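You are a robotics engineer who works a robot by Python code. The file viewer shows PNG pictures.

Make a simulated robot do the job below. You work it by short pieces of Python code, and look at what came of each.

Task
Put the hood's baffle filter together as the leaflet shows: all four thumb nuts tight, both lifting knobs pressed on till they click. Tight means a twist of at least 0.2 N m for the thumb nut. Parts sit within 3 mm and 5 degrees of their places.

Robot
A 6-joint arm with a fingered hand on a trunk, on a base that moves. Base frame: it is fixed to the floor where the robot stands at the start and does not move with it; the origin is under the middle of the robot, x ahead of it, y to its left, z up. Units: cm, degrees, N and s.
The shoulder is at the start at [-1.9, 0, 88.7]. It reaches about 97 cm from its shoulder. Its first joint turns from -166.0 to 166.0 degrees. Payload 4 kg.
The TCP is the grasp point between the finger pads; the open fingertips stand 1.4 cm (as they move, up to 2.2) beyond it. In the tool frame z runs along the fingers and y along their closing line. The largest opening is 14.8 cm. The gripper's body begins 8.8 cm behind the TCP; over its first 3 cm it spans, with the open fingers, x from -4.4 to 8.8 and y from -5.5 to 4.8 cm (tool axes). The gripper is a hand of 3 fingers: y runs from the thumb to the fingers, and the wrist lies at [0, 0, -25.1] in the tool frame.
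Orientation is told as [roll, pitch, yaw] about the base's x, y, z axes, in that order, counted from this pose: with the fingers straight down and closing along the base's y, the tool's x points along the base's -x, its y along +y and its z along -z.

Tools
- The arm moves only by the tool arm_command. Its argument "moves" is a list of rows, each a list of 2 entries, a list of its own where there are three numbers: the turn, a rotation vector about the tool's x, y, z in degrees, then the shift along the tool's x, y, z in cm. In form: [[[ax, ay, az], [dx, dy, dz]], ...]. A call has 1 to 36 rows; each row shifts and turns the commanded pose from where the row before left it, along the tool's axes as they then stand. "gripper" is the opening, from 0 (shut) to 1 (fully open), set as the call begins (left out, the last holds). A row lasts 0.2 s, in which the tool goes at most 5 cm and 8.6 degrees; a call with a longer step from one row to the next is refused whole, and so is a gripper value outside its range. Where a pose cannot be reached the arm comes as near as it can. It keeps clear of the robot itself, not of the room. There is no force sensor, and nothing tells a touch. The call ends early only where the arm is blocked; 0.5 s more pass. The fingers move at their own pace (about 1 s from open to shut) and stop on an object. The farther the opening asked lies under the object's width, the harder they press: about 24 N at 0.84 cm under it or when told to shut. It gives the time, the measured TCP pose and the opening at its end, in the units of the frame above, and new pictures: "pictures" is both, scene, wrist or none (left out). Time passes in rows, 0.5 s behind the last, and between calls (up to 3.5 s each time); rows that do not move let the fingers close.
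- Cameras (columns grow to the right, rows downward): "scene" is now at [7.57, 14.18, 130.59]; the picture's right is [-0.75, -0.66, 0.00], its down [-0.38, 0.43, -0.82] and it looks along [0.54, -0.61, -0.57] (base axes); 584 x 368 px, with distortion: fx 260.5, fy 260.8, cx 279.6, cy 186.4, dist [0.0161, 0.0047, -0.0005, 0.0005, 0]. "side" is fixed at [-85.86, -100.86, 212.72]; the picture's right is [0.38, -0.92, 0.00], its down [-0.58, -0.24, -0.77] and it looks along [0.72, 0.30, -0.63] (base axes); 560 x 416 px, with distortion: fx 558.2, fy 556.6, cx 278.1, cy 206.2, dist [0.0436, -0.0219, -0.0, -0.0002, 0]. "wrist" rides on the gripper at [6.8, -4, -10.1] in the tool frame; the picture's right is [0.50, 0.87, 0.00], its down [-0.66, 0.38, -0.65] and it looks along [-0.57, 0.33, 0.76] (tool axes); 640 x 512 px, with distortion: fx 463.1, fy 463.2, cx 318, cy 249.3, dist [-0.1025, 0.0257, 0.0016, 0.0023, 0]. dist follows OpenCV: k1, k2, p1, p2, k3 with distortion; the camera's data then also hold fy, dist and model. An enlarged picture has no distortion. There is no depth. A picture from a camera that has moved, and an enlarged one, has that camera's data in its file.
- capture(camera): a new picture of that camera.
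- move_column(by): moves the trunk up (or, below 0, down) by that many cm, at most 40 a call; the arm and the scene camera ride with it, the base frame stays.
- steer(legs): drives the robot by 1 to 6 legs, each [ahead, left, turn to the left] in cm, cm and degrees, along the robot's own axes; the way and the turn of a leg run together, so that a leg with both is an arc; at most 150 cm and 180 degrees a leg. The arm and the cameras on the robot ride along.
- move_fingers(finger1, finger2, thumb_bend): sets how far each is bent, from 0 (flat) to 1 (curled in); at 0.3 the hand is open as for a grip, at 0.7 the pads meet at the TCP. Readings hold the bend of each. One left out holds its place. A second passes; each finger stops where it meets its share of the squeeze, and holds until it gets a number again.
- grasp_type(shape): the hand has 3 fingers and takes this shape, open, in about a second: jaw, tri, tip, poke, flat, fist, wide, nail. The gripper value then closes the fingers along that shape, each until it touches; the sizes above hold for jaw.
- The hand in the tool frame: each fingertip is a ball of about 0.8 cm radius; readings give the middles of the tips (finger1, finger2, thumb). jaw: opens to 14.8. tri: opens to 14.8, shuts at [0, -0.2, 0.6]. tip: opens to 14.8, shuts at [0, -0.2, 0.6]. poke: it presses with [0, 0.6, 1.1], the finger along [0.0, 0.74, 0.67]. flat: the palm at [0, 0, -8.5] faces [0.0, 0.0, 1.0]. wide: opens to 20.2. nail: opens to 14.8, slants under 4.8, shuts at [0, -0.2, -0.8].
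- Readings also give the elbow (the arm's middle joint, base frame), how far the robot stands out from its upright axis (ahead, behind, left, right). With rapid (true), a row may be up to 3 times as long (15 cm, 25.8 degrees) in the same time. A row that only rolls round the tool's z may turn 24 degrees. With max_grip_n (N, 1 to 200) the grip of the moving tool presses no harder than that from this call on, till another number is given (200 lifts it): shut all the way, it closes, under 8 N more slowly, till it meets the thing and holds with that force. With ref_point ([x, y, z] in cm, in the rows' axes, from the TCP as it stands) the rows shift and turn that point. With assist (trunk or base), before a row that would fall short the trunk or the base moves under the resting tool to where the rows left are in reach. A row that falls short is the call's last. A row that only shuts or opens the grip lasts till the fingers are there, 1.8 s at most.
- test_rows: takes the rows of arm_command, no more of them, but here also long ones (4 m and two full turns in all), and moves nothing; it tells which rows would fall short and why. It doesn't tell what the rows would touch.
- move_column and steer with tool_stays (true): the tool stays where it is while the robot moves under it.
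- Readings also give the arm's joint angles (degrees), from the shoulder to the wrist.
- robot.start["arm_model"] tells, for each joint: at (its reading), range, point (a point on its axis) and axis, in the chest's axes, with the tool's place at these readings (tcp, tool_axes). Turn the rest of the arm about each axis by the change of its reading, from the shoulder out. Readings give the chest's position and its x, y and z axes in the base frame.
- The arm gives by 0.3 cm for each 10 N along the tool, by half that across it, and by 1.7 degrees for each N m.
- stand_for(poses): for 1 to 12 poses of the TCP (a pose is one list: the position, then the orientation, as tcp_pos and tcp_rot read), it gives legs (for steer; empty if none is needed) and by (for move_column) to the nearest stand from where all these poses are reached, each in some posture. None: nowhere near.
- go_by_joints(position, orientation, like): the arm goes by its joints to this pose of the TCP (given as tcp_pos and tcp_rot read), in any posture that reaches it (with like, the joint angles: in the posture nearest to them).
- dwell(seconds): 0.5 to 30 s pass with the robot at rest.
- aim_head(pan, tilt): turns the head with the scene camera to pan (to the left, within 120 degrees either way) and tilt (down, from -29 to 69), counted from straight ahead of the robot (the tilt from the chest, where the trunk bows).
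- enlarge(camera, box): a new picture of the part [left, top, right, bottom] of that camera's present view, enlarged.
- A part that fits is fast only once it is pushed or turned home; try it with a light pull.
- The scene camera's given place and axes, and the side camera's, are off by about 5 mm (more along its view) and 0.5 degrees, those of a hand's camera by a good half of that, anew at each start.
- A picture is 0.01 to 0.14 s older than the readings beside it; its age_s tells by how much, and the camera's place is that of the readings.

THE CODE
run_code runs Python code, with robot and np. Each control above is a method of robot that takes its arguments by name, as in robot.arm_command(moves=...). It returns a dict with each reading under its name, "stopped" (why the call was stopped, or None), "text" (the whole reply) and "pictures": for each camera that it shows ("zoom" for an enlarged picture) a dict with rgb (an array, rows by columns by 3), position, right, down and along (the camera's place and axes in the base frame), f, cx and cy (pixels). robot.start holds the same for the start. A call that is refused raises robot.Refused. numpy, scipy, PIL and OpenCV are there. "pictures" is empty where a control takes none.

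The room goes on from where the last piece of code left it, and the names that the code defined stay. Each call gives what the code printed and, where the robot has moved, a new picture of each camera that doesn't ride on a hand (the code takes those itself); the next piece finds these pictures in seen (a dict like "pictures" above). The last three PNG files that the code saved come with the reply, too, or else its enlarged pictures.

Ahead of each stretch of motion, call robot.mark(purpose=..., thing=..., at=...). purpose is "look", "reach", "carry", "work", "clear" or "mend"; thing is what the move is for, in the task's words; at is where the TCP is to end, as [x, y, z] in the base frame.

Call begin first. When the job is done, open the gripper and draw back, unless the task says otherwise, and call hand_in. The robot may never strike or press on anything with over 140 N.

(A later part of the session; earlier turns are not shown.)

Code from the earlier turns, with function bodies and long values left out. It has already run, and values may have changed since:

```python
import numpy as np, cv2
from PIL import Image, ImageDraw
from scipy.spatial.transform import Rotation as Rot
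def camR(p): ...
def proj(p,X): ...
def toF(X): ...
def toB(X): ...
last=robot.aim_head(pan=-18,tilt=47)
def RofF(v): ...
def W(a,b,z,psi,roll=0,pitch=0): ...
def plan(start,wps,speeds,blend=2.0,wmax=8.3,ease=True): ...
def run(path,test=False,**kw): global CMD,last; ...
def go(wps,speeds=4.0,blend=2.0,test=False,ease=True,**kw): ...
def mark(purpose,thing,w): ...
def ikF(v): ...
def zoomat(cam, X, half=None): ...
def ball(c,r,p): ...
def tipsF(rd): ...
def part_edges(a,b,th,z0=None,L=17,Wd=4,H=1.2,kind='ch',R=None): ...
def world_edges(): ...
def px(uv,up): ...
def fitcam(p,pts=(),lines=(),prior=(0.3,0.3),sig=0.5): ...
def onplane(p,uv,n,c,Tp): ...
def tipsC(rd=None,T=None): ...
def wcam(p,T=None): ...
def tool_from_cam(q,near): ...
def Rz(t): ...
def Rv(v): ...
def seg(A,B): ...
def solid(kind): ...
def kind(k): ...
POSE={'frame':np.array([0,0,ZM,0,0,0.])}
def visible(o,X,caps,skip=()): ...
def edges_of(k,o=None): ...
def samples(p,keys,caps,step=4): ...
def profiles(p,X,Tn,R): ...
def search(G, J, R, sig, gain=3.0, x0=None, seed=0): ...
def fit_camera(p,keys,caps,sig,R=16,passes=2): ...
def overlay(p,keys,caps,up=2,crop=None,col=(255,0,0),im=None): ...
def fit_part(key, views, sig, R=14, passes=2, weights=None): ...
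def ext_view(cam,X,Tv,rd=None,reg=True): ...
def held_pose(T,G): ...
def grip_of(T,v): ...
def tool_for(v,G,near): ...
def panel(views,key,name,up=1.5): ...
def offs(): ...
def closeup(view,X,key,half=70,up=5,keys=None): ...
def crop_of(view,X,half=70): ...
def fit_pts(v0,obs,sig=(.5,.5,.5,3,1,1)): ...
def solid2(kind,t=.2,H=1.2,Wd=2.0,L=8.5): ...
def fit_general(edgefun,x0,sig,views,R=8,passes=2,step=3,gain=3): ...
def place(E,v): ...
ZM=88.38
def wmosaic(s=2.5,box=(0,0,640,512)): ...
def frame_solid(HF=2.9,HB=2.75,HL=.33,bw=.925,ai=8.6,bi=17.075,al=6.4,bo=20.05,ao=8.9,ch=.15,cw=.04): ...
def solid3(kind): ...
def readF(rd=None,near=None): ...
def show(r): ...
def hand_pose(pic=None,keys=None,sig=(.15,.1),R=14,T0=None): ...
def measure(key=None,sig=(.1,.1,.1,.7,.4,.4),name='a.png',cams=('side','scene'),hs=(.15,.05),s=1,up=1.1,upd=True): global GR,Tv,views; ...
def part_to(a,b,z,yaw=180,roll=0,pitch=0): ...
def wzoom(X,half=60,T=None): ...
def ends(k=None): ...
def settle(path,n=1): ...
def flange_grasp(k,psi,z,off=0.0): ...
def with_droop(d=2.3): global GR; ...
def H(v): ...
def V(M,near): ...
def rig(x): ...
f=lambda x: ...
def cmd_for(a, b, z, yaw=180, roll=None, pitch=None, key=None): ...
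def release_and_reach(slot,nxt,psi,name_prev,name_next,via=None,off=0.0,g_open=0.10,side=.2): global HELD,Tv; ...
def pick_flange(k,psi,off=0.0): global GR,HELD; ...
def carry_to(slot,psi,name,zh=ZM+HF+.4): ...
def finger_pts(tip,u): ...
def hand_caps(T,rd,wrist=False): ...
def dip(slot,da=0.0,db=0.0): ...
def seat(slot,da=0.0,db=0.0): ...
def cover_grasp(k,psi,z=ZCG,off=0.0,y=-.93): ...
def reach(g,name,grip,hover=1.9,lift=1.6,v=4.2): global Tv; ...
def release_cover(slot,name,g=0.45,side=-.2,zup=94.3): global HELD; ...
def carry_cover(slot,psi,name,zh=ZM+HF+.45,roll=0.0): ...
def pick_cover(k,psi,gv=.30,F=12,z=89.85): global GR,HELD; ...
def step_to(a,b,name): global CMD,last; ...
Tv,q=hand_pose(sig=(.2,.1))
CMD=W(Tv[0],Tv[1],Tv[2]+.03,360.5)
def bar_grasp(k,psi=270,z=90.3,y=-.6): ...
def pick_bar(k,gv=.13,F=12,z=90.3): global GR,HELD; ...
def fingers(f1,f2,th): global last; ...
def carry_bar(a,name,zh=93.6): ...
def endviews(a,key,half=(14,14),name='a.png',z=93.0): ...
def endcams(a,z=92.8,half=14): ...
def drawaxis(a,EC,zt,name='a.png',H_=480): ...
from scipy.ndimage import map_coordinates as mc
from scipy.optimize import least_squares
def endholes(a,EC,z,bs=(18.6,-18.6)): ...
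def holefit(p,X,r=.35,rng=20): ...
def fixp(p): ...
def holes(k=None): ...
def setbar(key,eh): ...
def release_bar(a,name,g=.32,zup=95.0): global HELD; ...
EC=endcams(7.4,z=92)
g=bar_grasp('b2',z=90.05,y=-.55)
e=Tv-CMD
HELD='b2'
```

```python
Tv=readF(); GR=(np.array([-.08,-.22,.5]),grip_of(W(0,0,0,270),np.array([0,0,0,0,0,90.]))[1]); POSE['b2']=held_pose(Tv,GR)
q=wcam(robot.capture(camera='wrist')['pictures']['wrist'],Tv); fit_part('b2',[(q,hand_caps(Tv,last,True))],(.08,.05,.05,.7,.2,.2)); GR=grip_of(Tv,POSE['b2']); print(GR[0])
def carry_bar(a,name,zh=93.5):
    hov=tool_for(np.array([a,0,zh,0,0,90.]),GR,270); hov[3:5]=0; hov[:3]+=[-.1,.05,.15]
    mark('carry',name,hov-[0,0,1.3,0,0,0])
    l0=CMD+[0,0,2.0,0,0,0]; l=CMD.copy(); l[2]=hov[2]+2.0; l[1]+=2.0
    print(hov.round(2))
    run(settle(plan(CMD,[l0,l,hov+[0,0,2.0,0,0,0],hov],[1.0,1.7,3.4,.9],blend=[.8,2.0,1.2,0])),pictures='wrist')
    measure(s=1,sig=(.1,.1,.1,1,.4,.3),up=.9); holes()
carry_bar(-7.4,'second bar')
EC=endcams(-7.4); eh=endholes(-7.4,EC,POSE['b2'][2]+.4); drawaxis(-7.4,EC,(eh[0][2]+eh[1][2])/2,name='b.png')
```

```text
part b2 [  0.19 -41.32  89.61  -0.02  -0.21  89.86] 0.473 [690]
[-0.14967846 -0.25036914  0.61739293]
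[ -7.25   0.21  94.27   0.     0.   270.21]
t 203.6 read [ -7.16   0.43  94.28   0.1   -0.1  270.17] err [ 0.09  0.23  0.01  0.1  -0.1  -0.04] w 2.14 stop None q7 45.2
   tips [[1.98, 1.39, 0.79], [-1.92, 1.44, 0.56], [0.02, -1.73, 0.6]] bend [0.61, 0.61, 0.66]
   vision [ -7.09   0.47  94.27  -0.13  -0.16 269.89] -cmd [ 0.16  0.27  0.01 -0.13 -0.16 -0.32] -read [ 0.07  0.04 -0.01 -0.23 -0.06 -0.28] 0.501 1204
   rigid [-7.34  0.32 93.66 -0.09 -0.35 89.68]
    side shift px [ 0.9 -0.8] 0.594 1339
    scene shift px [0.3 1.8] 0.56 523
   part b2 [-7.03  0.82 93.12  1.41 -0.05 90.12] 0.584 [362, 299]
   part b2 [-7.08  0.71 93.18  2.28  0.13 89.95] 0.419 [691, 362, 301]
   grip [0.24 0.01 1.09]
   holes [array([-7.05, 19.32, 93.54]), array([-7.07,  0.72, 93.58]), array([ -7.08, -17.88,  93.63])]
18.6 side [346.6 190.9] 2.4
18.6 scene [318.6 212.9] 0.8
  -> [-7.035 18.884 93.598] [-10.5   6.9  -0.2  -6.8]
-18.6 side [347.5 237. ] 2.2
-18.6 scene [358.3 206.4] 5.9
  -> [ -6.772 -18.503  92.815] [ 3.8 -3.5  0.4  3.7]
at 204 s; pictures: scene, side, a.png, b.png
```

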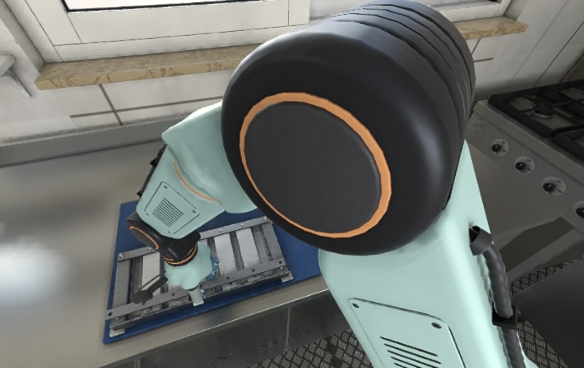

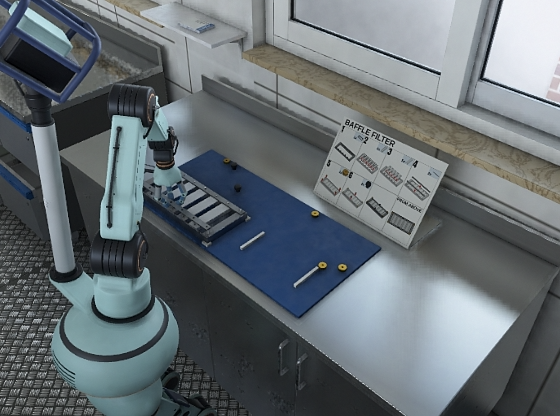

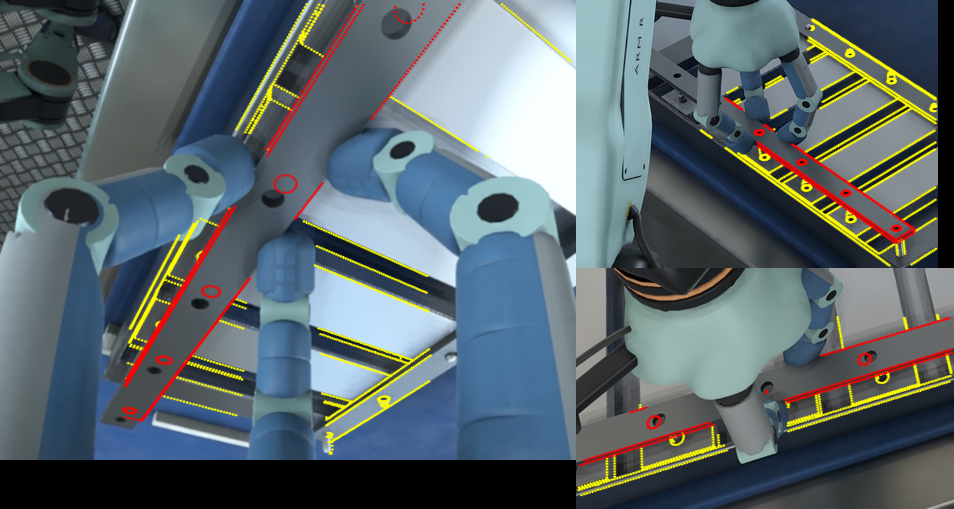

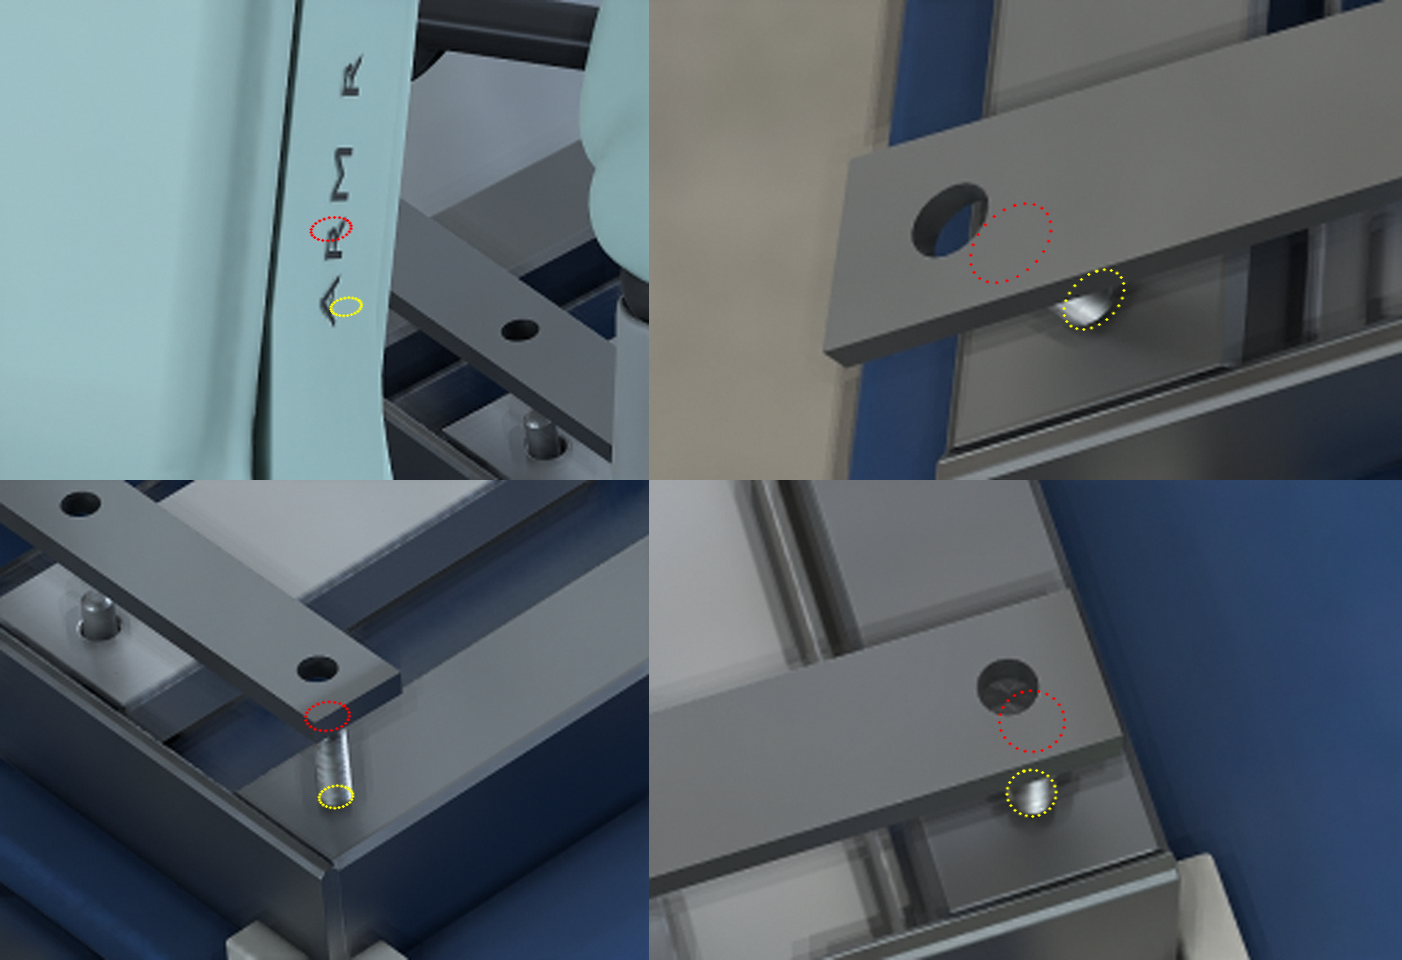

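```python
def barfit(key,v0,rng=20,hb=(18.6,12,6,-6,-12,-18.6),half=18,verbose=True):
    caps=hand_caps(Tv,last); obs=[]; ims=[]
    POSE[key]=np.array(v0,float)
    for cam in ('side','scene'):
        row=[]
        for h in hb:
            X=Rv(POSE[key])@[h,0,.4]+POSE[key][:3]; p=zoomat(cam,X,half)
            u,s=holefit(p,X,rng=rng); ok=s>3.8
            if ok: obs.append((p,h,u,cam,s))
            im=p['rgb'].copy(); cv2.circle(im,(int(u[0]),int(u[1])),2,(0,255,0) if ok else (255,0,0),-1); c=np.array(im.shape[:2])//2
            row.append(im[c[0]-110:c[0]+110,c[1]-130:c[1]+130])
        ims.append(np.hstack(row))
    def res(x):
        v=np.r_[x[:3],0,x[3:]]; return np.concatenate([proj(p,toB(Rv(v)@[h,0,.4]+v[:3]))[0]-u for p,h,u,c,s in obs])
    r=least_squares(res,np.delete(POSE[key],3),loss='soft_l1',f_scale=1.0); POSE[key]=np.r_[r.x[:3],0,r.x[3:]]
    if verbose: print([(c,h,round(s,1),tuple(e.round(1).tolist())) for (p,h,u,c,s),e in zip(obs,r.fun.reshape(-1,2))])
    print('   bar',POSE[key].round(2)); holes(key); Image.fromarray(np.vstack(ims)).save('b.png'); return POSE[key]
barfit('b2',[-7.31,.35,93.8,0,0,89.9]); GR=grip_of(Tv,POSE['b2']); print(GR[0])
q=hand_pose()[1]; Image.fromarray(overlay(q,['b2'],hand_caps(Tv,last,True),up=1.2)).save('a.png')
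```

```text
[('side', 12, np.float64(7.0), (-0.7, 0.3)), ('side', -6, np.float64(5.6), (-0.5, 0.1)), ('side', -12, np.float64(7.1), (0.1, -0.2)), ('side', -18.6, np.float64(7.1), (-0.8, 0.3)), ('scene', 18.6, np.float64(5.8), (-0.2, -0.0)), ('scene', 12, np.float64(4.2), (0.4, -0.3)), ('scene', 6, np.float64(4.1), (0.5, -0.1)), ('scene', -6, np.float64(4.3), (0.5, -0.2)), ('scene', -12, np.float64(4.9), (-0.1, -0.1)), ('scene', -18.6, np.float64(5.9), (-1.0, -0.1))]
   bar [-7.3   0.28 93.61  0.    0.24 89.99]
   holes [array([-7.3 , 18.88, 93.93]), array([-7.3 ,  0.28, 94.01]), array([ -7.3 , -18.32,  94.09])]
[-0.19205979 -0.21134034  0.66651557]
   vision [ -7.09   0.52  94.37  -0.42  -0.07 269.88] -cmd [ 0.16  0.31  0.11 -0.42 -0.07 -0.33] -read [ 0.07  0.09  0.09 -0.52  0.03 -0.28] 0.505 1214
at 204 s; pictures: b.png, a.png
```

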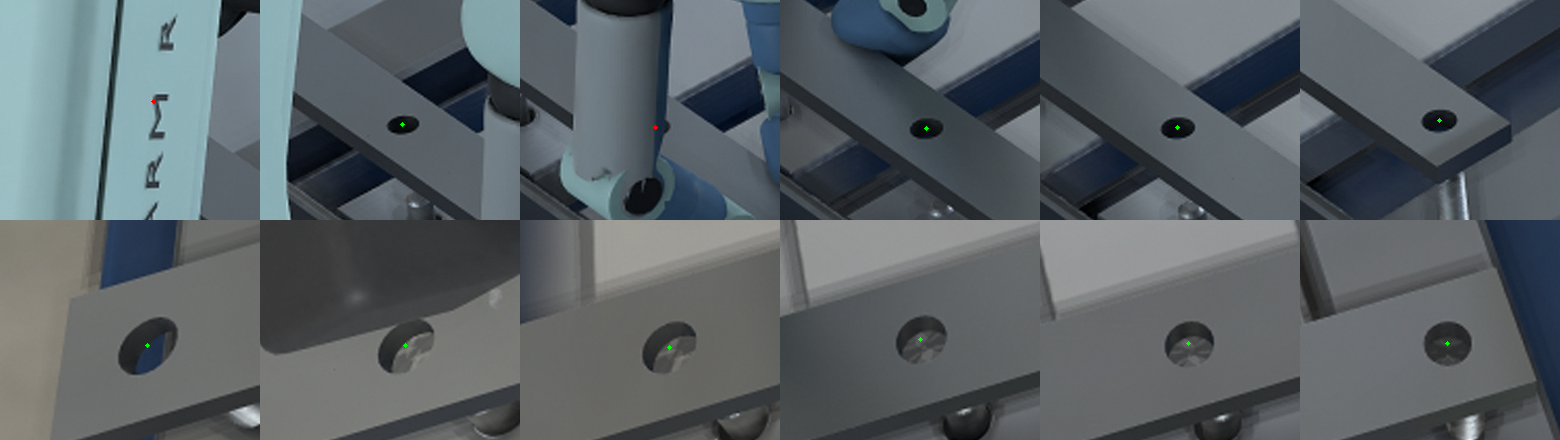

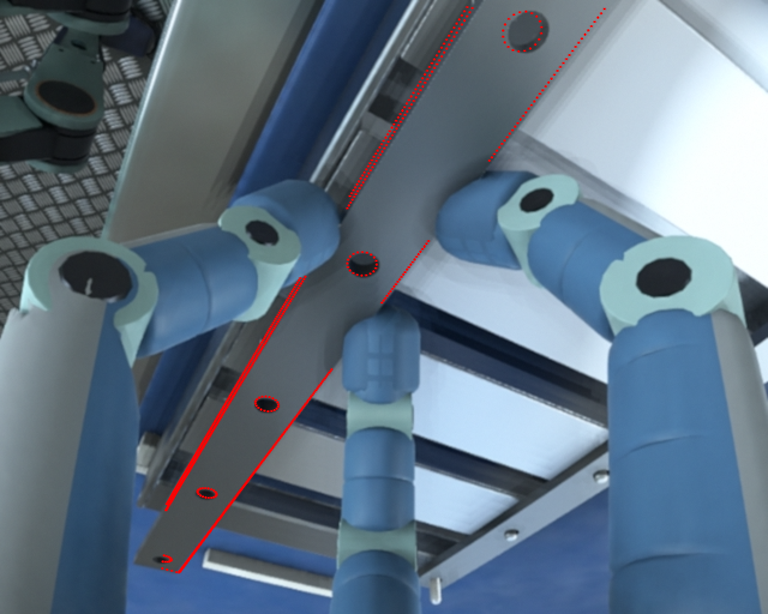

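```python
c=CMD+[-.10,-.26,-.3,0,0,0]
run([c+[0,0,.15,0,0,0],c,c],pictures='wrist')
Tv=readF(); barfit('b2',[-7.4,0,93.3,0,.24,90],verbose=False)
```

```text
t 204.3 read [ -7.29  -0.03  94.06   0.1    0.   270.17] err [ 0.06  0.03  0.09  0.1   0.   -0.04] w 2.14 stop None q7 45.0
   tips [[1.98, 1.39, 0.79], [-1.92, 1.44, 0.56], [0.02, -1.73, 0.6]] bend [0.61, 0.61, 0.66]
   bar [-7.43 -0.04 93.27  0.    0.15 90.03]
   holes [array([-7.44, 18.56, 93.62]), array([-7.43, -0.04, 93.67]), array([ -7.42, -18.64,  93.72])]
at 204 s; pictures: scene, side, b.png
```

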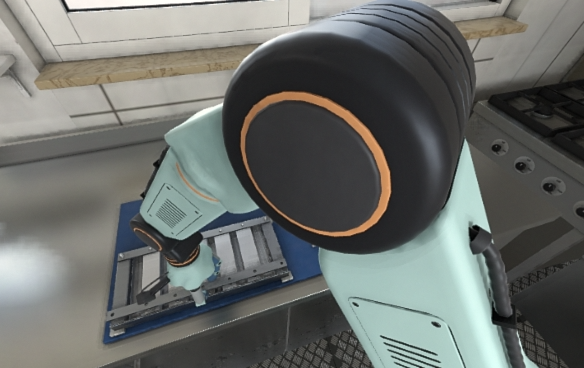

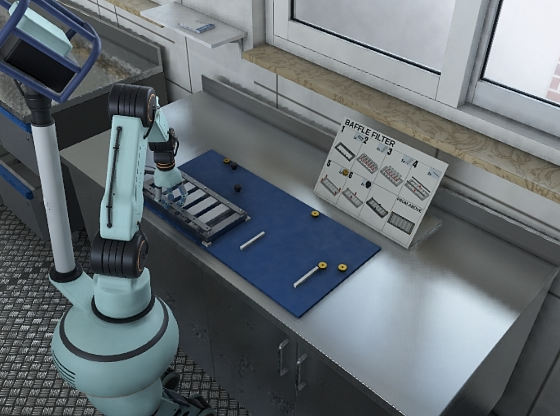

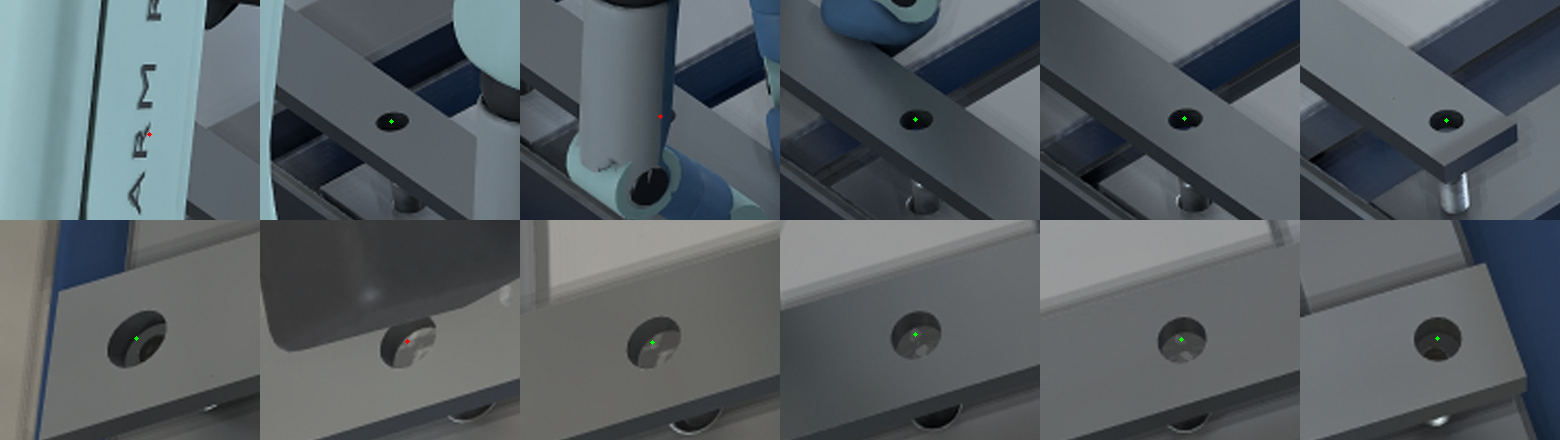

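```python
c=CMD+[.02,.02,0,0,0,0]
run([c-[0,0,z,0,0,0] for z in (.2,.45,.7,.95,1.1)],pictures='wrist')
Tv=readF(); barfit('b2',[-7.4,0,92.25,0,0,90],verbose=False)
Image.fromarray(last['pictures']['wrist']['rgb']).save('a.png')
```

```text
t 205.8 read [ -7.33   0.12  92.91   0.1    0.   270.17] err [-0.01  0.15  0.04  0.1   0.   -0.04] w 2.13 stop None q7 45.4
   tips [[1.98, 1.39, 0.79], [-1.92, 1.44, 0.56], [0.02, -1.73, 0.6]] bend [0.61, 0.61, 0.66]
   bar [-7.45 -0.06 92.14  0.    0.17 90.01]
   holes [array([-7.45, 18.54, 92.49]), array([-7.45, -0.06, 92.54]), array([ -7.44, -18.66,  92.6 ])]
at 206 s; pictures: scene, side, b.png, a.png
```

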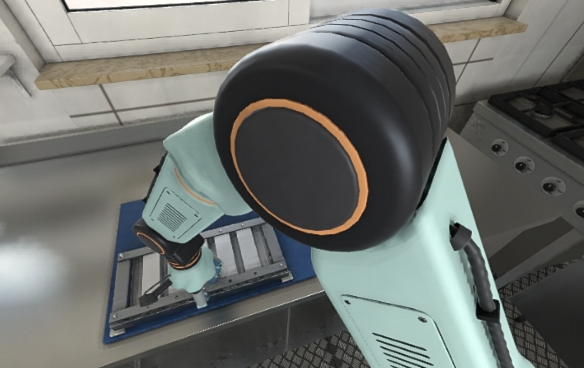

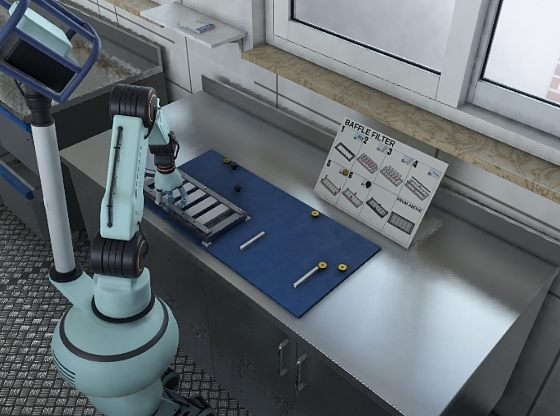

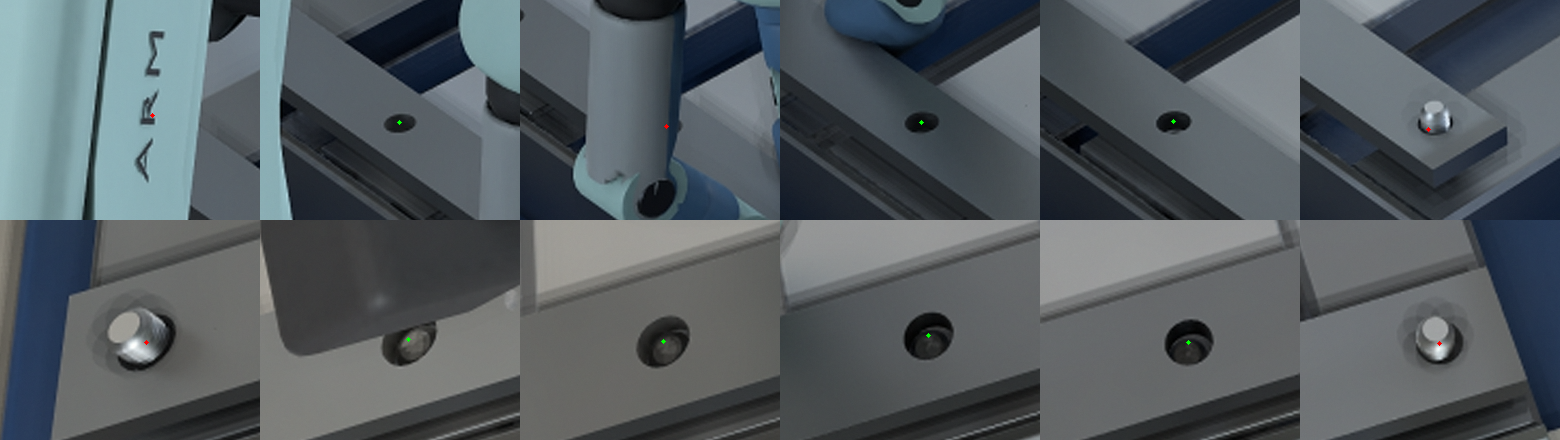

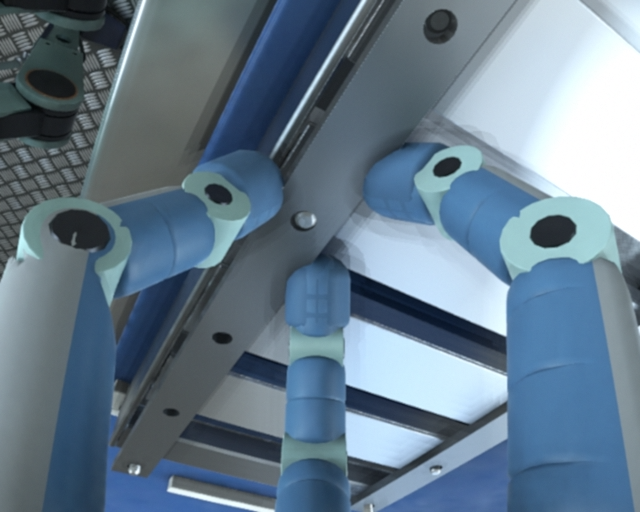

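```python
release_bar(-7.4,'second bar',g=.32,zup=95.2)
POSE['b2']=np.array([-7.4,0,91.3,0,0,90.])
Tv,q=hand_pose()
EC=endcams(-7.4,z=92); drawaxis(-7.4,EC,91.70,name='a.png',H_=380)
ims=[]
for k in ('n1','n2','n3','n4','k1','k2'):
    p=zoomat('side',POSE[k][:3]+[0,0,.8],9); ims.append(np.array(Image.fromarray(p['rgb']).resize((400,300),Image.LANCZOS)))
Image.fromarray(np.vstack([np.hstack(ims[:3]),np.hstack(ims[3:])])).save('b.png')
z=robot.enlarge(camera='side',box=[312,160,424,244])['pictures']['zoom']; Image.fromarray(z['rgb']).resize((1120,840),Image.LANCZOS).save('c.png')
```

```text
t 207.9 read [ -7.25  -0.03  95.38   0.1    0.   270.17] err [ 0.08  0.    0.18  0.1   0.   -0.04] w 4.78 stop None q7 44.7
   tips [[2.84, 1.53, 0.51], [-2.8, 1.64, 0.62], [-0.02, -3.2, 0.57]] bend [0.57, 0.57, 0.57]
   vision [ -7.1    0.13  95.08  -0.06  -0.32 270.07] -cmd [ 0.23  0.16 -0.12 -0.06 -0.32 -0.14] -read [ 0.14  0.16 -0.3  -0.16 -0.32 -0.1 ] 0.464 2263
at 208 s; pictures: scene, side, a.png, b.png, c.png
```

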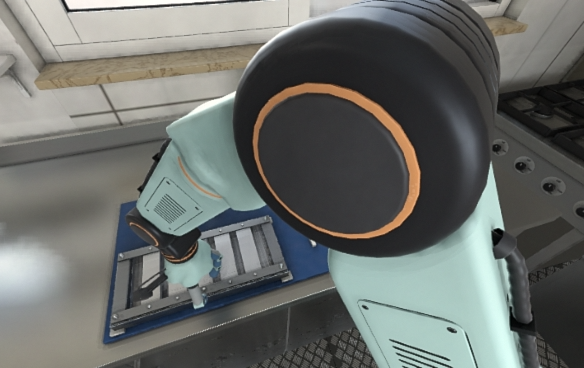

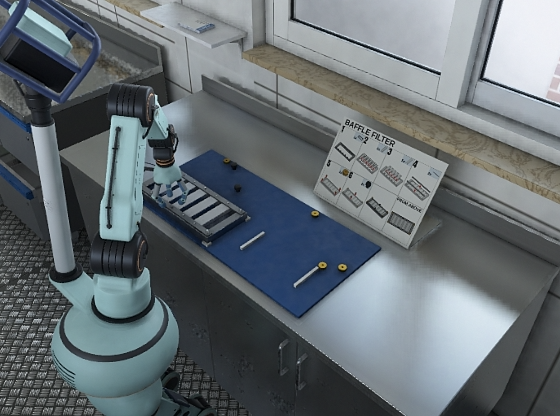

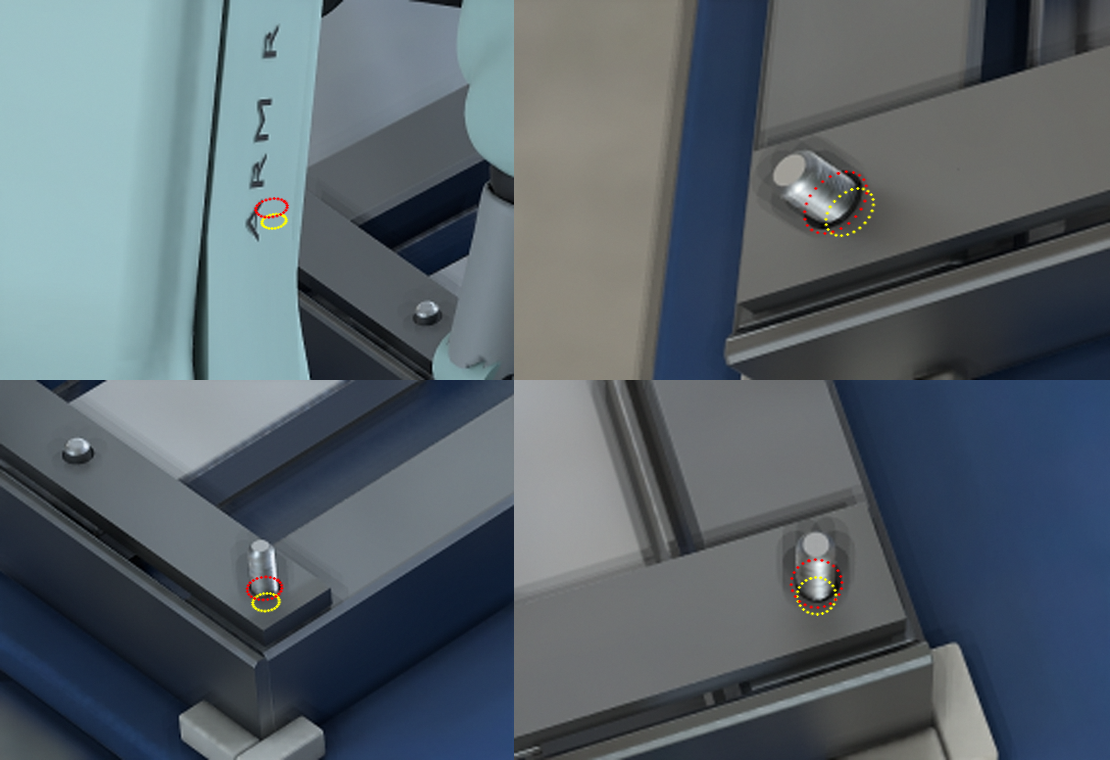

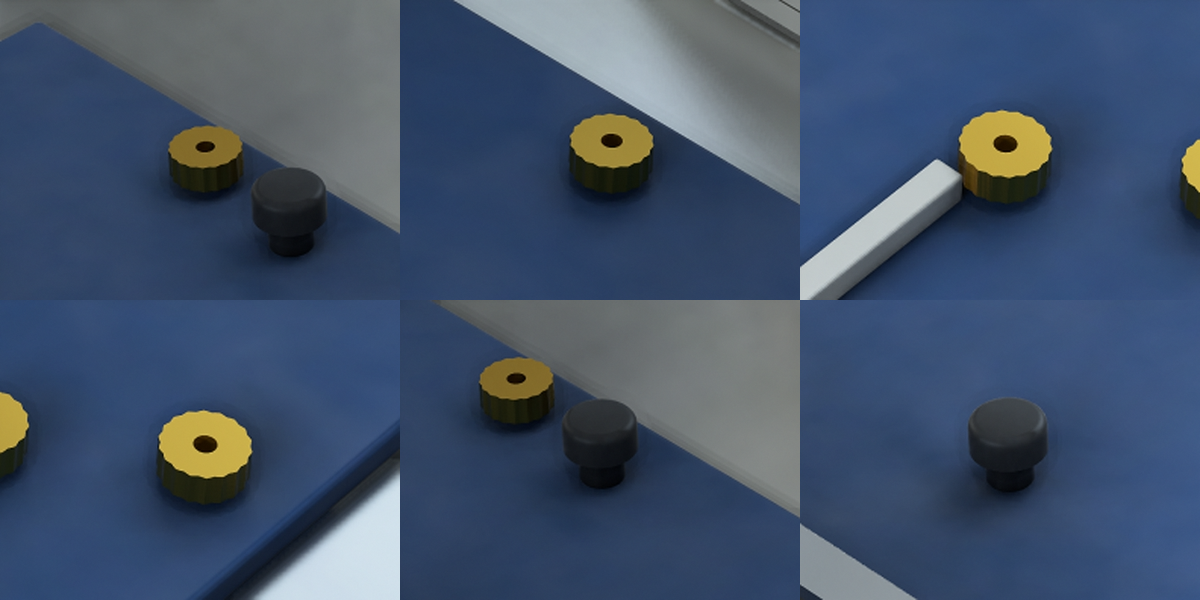

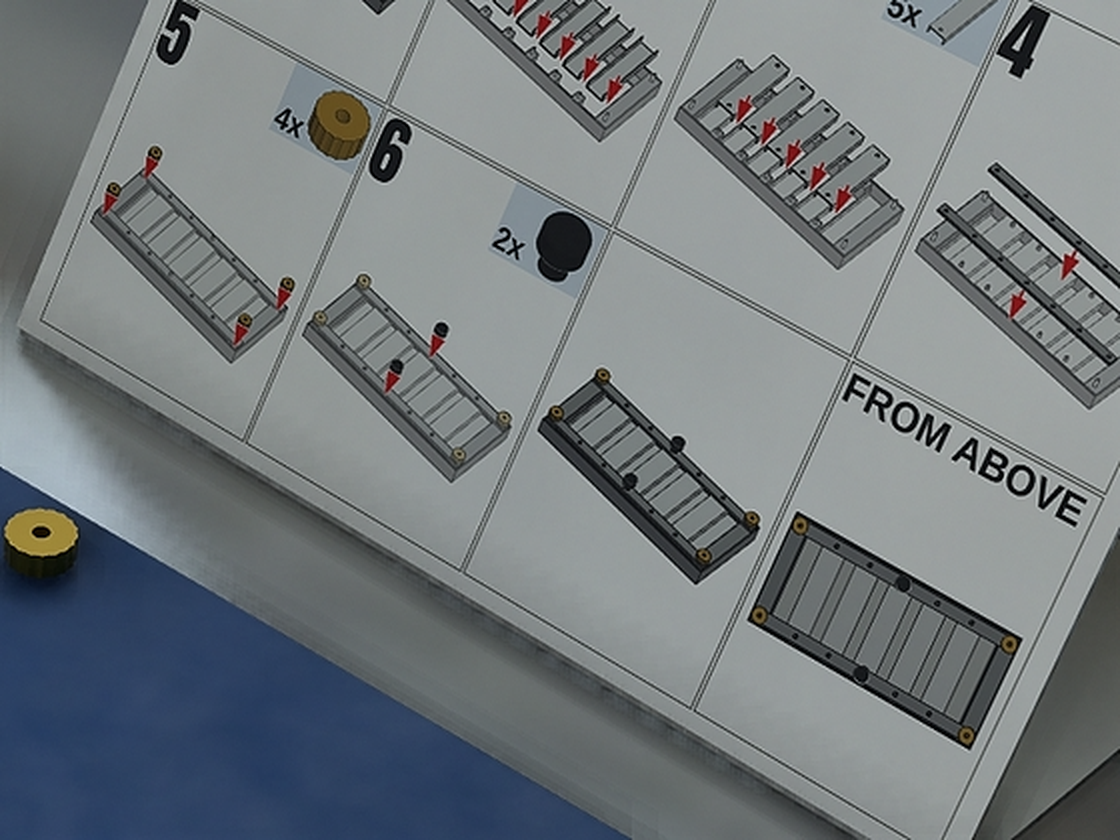

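```python
def circ(c,r,n=48): t=np.linspace(0,2*np.pi,n,endpoint=False); return np.c_[c[0]+r*np.cos(t),c[1]+r*np.sin(t),c[2]+0*t]
def draw(p,sets,s=1,gam=.6):
    im=np.array(Image.fromarray((255*(p['rgb']/255.)**gam).astype(np.uint8)).resize((int(p['rgb'].shape[1]*s),int(p['rgb'].shape[0]*s)),Image.LANCZOS))
    for X,col in sets:
        for u in (proj(p,toB(X))+.5)*s-.5: cv2.circle(im,(int(u[0]*16),int(u[1]*16)),14,col,-1,cv2.LINE_AA,4)
    return im
ims=[]
for k in ('n4','n2','k2'):
    c=POSE[k][:3]; p=zoomat('side',c+[0,0,.9],8)
    sets=[(circ(c+[0,0,1.38],1.3),(255,0,0)),(circ(c,1.3),(0,255,0))] if k[0]=='n' else [(circ(c+[0,0,2.4],1.25),(255,0,0)),(circ(c,.7),(0,255,0))]
    im=draw(p,sets,s=2); h,w=im.shape[:2]; ims.append(im[h//2-220:h//2+220,w//2-250:w//2+250])
Image.fromarray(np.hstack(ims)).save('a.png')
```

```text
at 208 s; pictures: a.png
```

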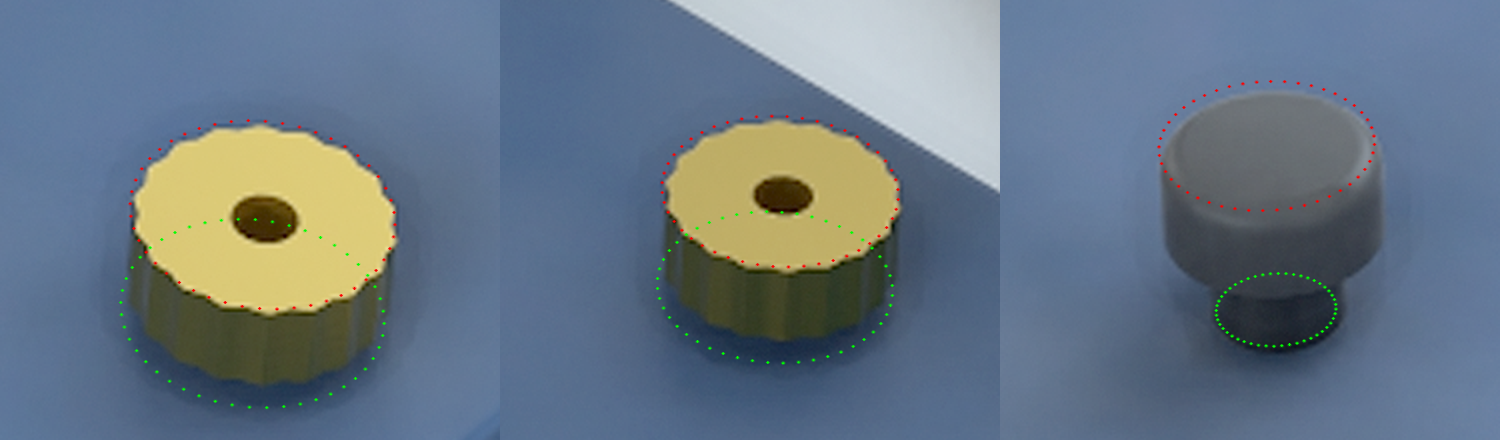

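```python
ZNG=89.82
def nut_grasp(k,psi,z=ZNG): v=POSE[k]; return W(v[0],v[1],z,psi)
g=nut_grasp('n4',390); print(ikF(g)); print(ikF(W(-7.4,-18.6,94,445)),ikF(W(-7.4,-18.6,94,115)))
def reach2(g,name,grip,hover=2.2,lift=1.0,v=4.2):
    mark('reach',name,g)
    up=CMD.copy(); d=g-up; d[2]=0; L=np.linalg.norm(d[:2]); first=up+d*min(.3,3/L)+[0,0,lift,0,0,0]
    top=g.copy(); top[2]=max(g[2]+hover+3.0,95.4)
    kw={} if grip is None else dict(gripper=grip)
    run(settle(plan(CMD,[first,top,g+[0,0,hover,0,0,0]],[3.0,v,1.3],blend=[2,2,0])),pictures='wrist',**kw)
reach2(g,'first thumb nut',None)
Tv=readF(); c=POSE['n4'][:3]; p=wzoom(c+[0,0,1.2],110)
Image.fromarray(draw(p,[(circ(c+[0,0,1.38],1.3),(255,0,0)),(circ(c+[0,0,1.38],.32,16),(255,0,0)),(circ(c+[0,0,.38],1.3),(0,255,0))],s=1.3,gam=.7)).save('a.png')
```

```text
(array([  30.1,   48.2,    0. ,   70.2,    4.5,   55.3, -152.3]), np.float64(0.0))
(array([ -14.6,   11.8,    0. ,  131. ,   -3.7,   30.1, -157. ]), np.float64(0.0)) (array([-14.6,  11.8,   0. , 131. ,  -3.7,  30.1, 173. ]), np.float64(0.0))
t 212.2 read [ 12.61 -58.86  92.17  -0.3    0.1  390.07] err [ 0.17  0.03  0.15 -0.3   0.1   0.07] w 4.79 stop None q7 -151.7
   tips [[2.84, 1.53, 0.51], [-2.8, 1.64, 0.62], [-0.02, -3.2, 0.57]] bend [0.57, 0.57, 0.57]
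at 212 s; pictures: scene, side, a.png
```

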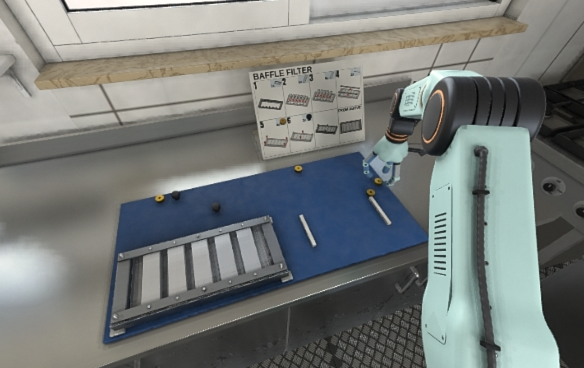

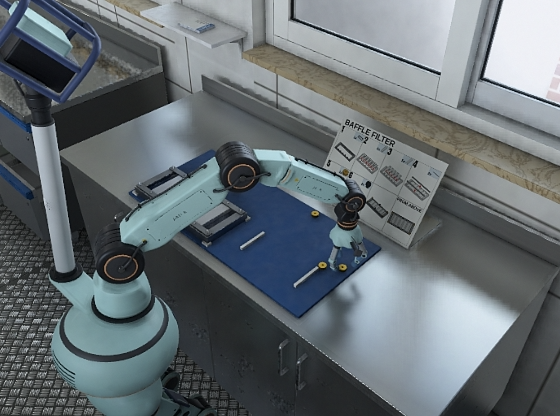

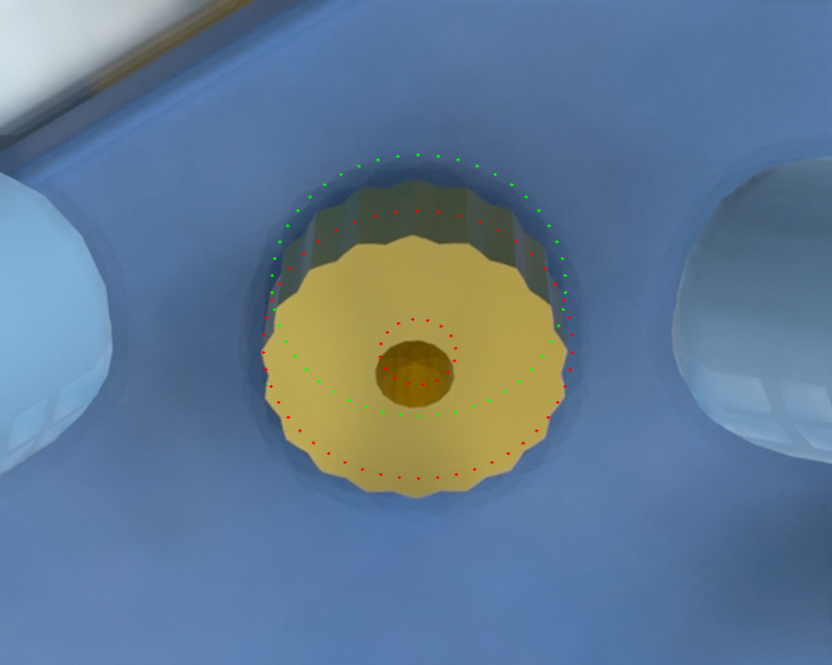

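```python
RN,DN,RH,HN=1.3,.06,.325,1.38
def nut_contours(p,c0):
    rgb=p['rgb'].astype(float); y=cv2.GaussianBlur((rgb[...,0]+rgb[...,1])/2-.6*rgb[...,2],(0,0),.8)
    ring=proj(p,toB(circ(c0,.8))); v=np.median(mc(y,ring.T[::-1],order=1))
    # radial search for the strongest falling edge (rim) and rising edge (hole)
    t=np.linspace(0,2*np.pi,240,endpoint=False); out=[]
    for r0,r1,sg in ((1.0,1.55,-1),(.15,.55,1)):
        r=np.arange(r0,r1,.004); X=c0+np.stack([np.outer(np.cos(t),r),np.outer(np.sin(t),r),np.zeros((len(t),len(r)))],-1)
        uv=proj(p,toB(X.reshape(-1,3))); prof=mc(y,uv.T[::-1],order=1,mode='nearest').reshape(len(t),-1); d=sg*(prof[:,6:]-prof[:,:-6])
        inside=(prof[:,:-6] if sg<0 else prof[:,6:]); d=d*(inside>.7*v)
        k=d.argmax(1); ok=d.max(1)>.12*abs(v); out.append(uv.reshape(len(t),-1,2)[np.arange(len(t)),k+3][ok])
    return out
def rays(p,uv):
    d=np.c_[(uv[:,0]-p['cx'])/p['f'],(uv[:,1]-p['cy'])/p.get('fy',p['f']),np.ones(len(uv))]@camR(p).T
    o=toF(p['position']); return o,toF(np.array(p['position'])+d)-o
def nutfit(pics,c0,free='xyzt',name='a.png',R=None,sigz=None):
    c0=np.array(c0,float); x=np.r_[c0,0,0,0]
    for it in range(2):
        C=[nut_contours(p,x[:3]) for p in pics]; RY=[[rays(p,u) for u in c] for p,c in zip(pics,C)]
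        def loc(x,o,d):
            Rm=Rot.from_euler('xy',x[3:5],degrees=True).as_matrix(); ol=Rm.T@(o-x[:3]); dl=d@Rm; return ol[:2]-dl[:,:2]*(ol[2]/dl[:,2])[:,None]
        def res(x):
            o=[]
            for rim,hole in RY:
                P=loc(x,*rim); ph=np.arctan2(P[:,1],P[:,0]); o.append(np.hypot(*P.T)-((R or RN)-DN*abs(np.sin(8*(ph-np.radians(x[5]))))))
                P=loc(x,*hole); o.append((np.hypot(*P.T)-RH)*.6)
            if 'z' not in free: o.append([(x[2]-c0[2])*30])
            if 't' not in free: o.append(x[3:5]*3)
            return np.concatenate(o)
        best=None
        for ph in np.arange(0,22.5,4.5):
            r=least_squares(res,np.r_[x[:5],ph],loss='cauchy',f_scale=.012)
            if best is None or r.cost<best.cost: best=r
        x=best.x
    print('   nut top',x[:3].round(3),'tilt',x[3:5].round(1),'phase',round(x[5]%22.5,1),'mad',np.median(abs(best.fun)).round(4))
    if name:
        Rm=Rot.from_euler('xy',x[3:5],degrees=True).as_matrix(); t=np.linspace(0,2*np.pi,96,endpoint=False); rr=(R or RN)-DN*abs(np.sin(8*(t-np.radians(x[5]))))
        sets=[(np.c_[rr*np.cos(t),rr*np.sin(t),0*t]@Rm.T+x[:3],(255,0,0)),(circ([0,0,0],RH,16)@Rm.T+x[:3],(255,0,0)),(circ([0,0,-1],1.28,32)@Rm.T+x[:3],(0,255,0))]
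        ims=[draw(p,sets,s=480/p['rgb'].shape[0],gam=.75) for p in pics]; Image.fromarray(np.hstack(ims)).save(name)
    return x
print({k:v for k,v in p.items() if k!='rgb'})
ps=zoomat('side',c+[0,0,1.2],8); pc=zoomat('scene',c+[0,0,1.2],8)
for Rr in (1.28,1.3): x=nutfit([p],c+[-.15,-.1,1.38],R=Rr)
x=nutfit([ps,pc],c+[0,0,1.38],name='b.png')
```

```text
{'position': array([ 28.339838  , -76.56745369, 102.22383558]), 'right': array([-0.62596402,  0.77983171, -0.00561647]), 'down': array([0.58882974, 0.47734597, 0.65224256]), 'along': array([ 0.51132043,  0.40497324, -0.75798951]), 'f': 1319.0, 'cx': 323.8, 'cy': 484.1, 'age_s': 0.134}
   nut top [ 12.463 -58.891  90.087] tilt [-0.6  0.3] phase 5.2 mad 0.0033
   nut top [ 12.517 -58.8    89.918] tilt [-0.1  0.2] phase 3.9 mad 0.0054
   nut top [ 12.452 -58.916  89.696] tilt [ 0.7 -0.7] phase 5.1 mad 0.0066
at 212 s; pictures: a.png, b.png
```

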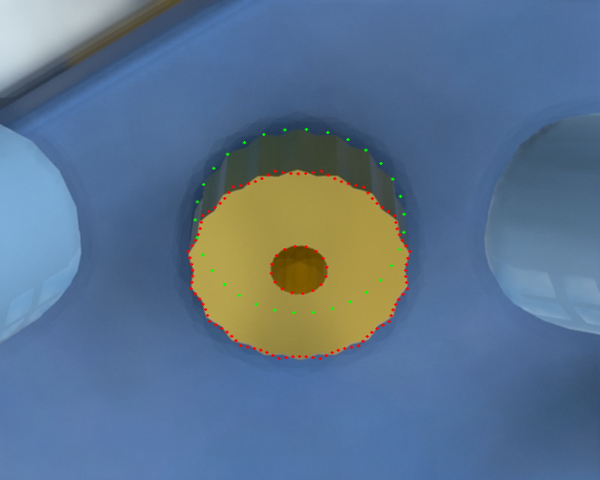

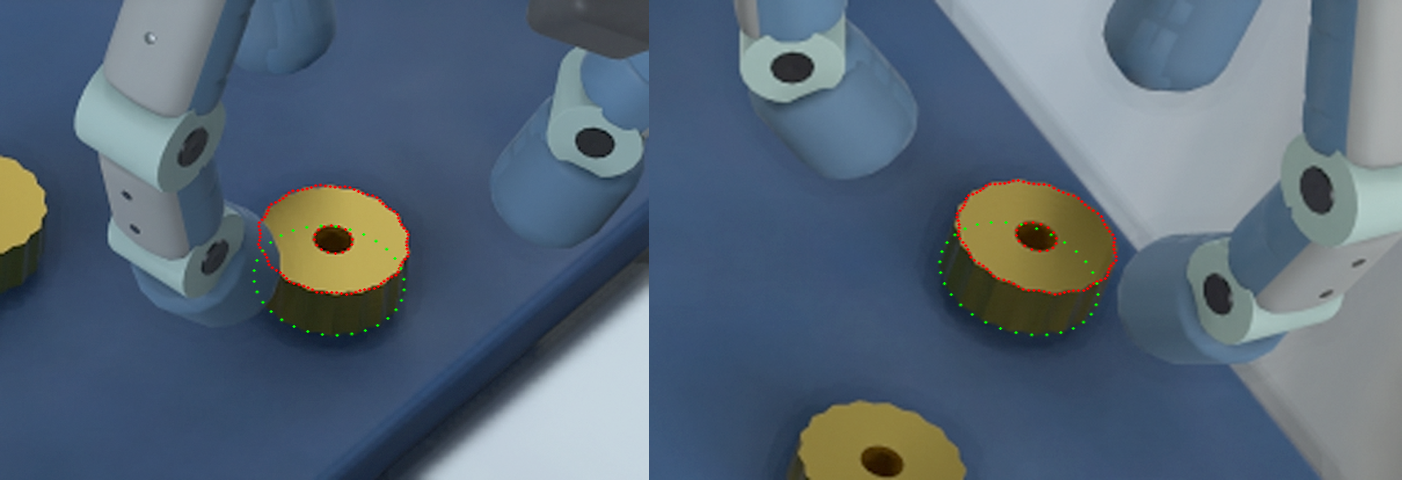

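```python
HN=1.3; RH=.33
x=nutfit([p],[12.5,-58.85,89.95],name=None)
e=np.r_[Tv[:2]-x[:2],0,0,0,0]; zt=ZM+HN+(Tv[2]-x[2]); print('hand true z',zt,'offset',e[:2])
tgt=CMD-e; tgt[2]=CMD[2]-(zt-89.82); print(tgt)
go([tgt+[0,0,1.2,0,0,0],tgt],[.8,.6],blend=0,ease=False)
run([tgt]*2,gripper=0.05,max_grip_n=12,pictures='wrist')
def nut_in_hand(name='a.png',c=None):
    T=readF(); c=T[:3]+RofF(T)@[0,0,.1] if c is None else c
    p=wzoom(c,100,T); x=nutfit([p],c,name=name); loc=RofF(T).T@(x[:3]-T[:3]); n=RofF(T).T@Rot.from_euler('xy',x[3:5],degrees=True).as_matrix()[:,2]
    print('   in tool',loc.round(2),'axis',np.degrees(n[:2]).round(1)); return x,loc,n
x,loc,n=nut_in_hand()
```

```text
nut top [ 12.525 -58.787  89.895] tilt [-0.7  0.3] phase 5.2 mad 0.0038
hand true z 91.95463233852917 offset [ 0.08229235 -0.06905638]
[ 12.35149807 -58.82212409  89.88536766   0.           0.         390.        ]
t 213.3 read [ 12.66 -58.69  90.1   -0.3    0.1  390.07] err [ 0.31  0.14  0.21 -0.3   0.1   0.07] w 4.79 stop None q7 -151.6
   tips [[2.84, 1.53, 0.51], [-2.8, 1.64, 0.62], [-0.02, -3.2, 0.57]] bend [0.57, 0.57, 0.57]
t 214.6 read [ 12.64 -58.68  90.09  -0.3    0.1  390.07] err [ 0.29  0.14  0.2  -0.3   0.1   0.07] w 2.32 stop None q7 -151.6
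   tips [[1.62, 0.94, 0.56], [-1.55, 0.88, 0.48], [-0.03, -1.87, 0.5]] bend [0.65, 0.65, 0.64]
   nut top [ 12.62  -58.624  90.039] tilt [-0.1  0. ] phase 21.9 mad 0.0036
   in tool [-0.01  0.06  0.05] axis [ 0.  -0.2]
at 215 s; pictures: scene, side, a.png
```

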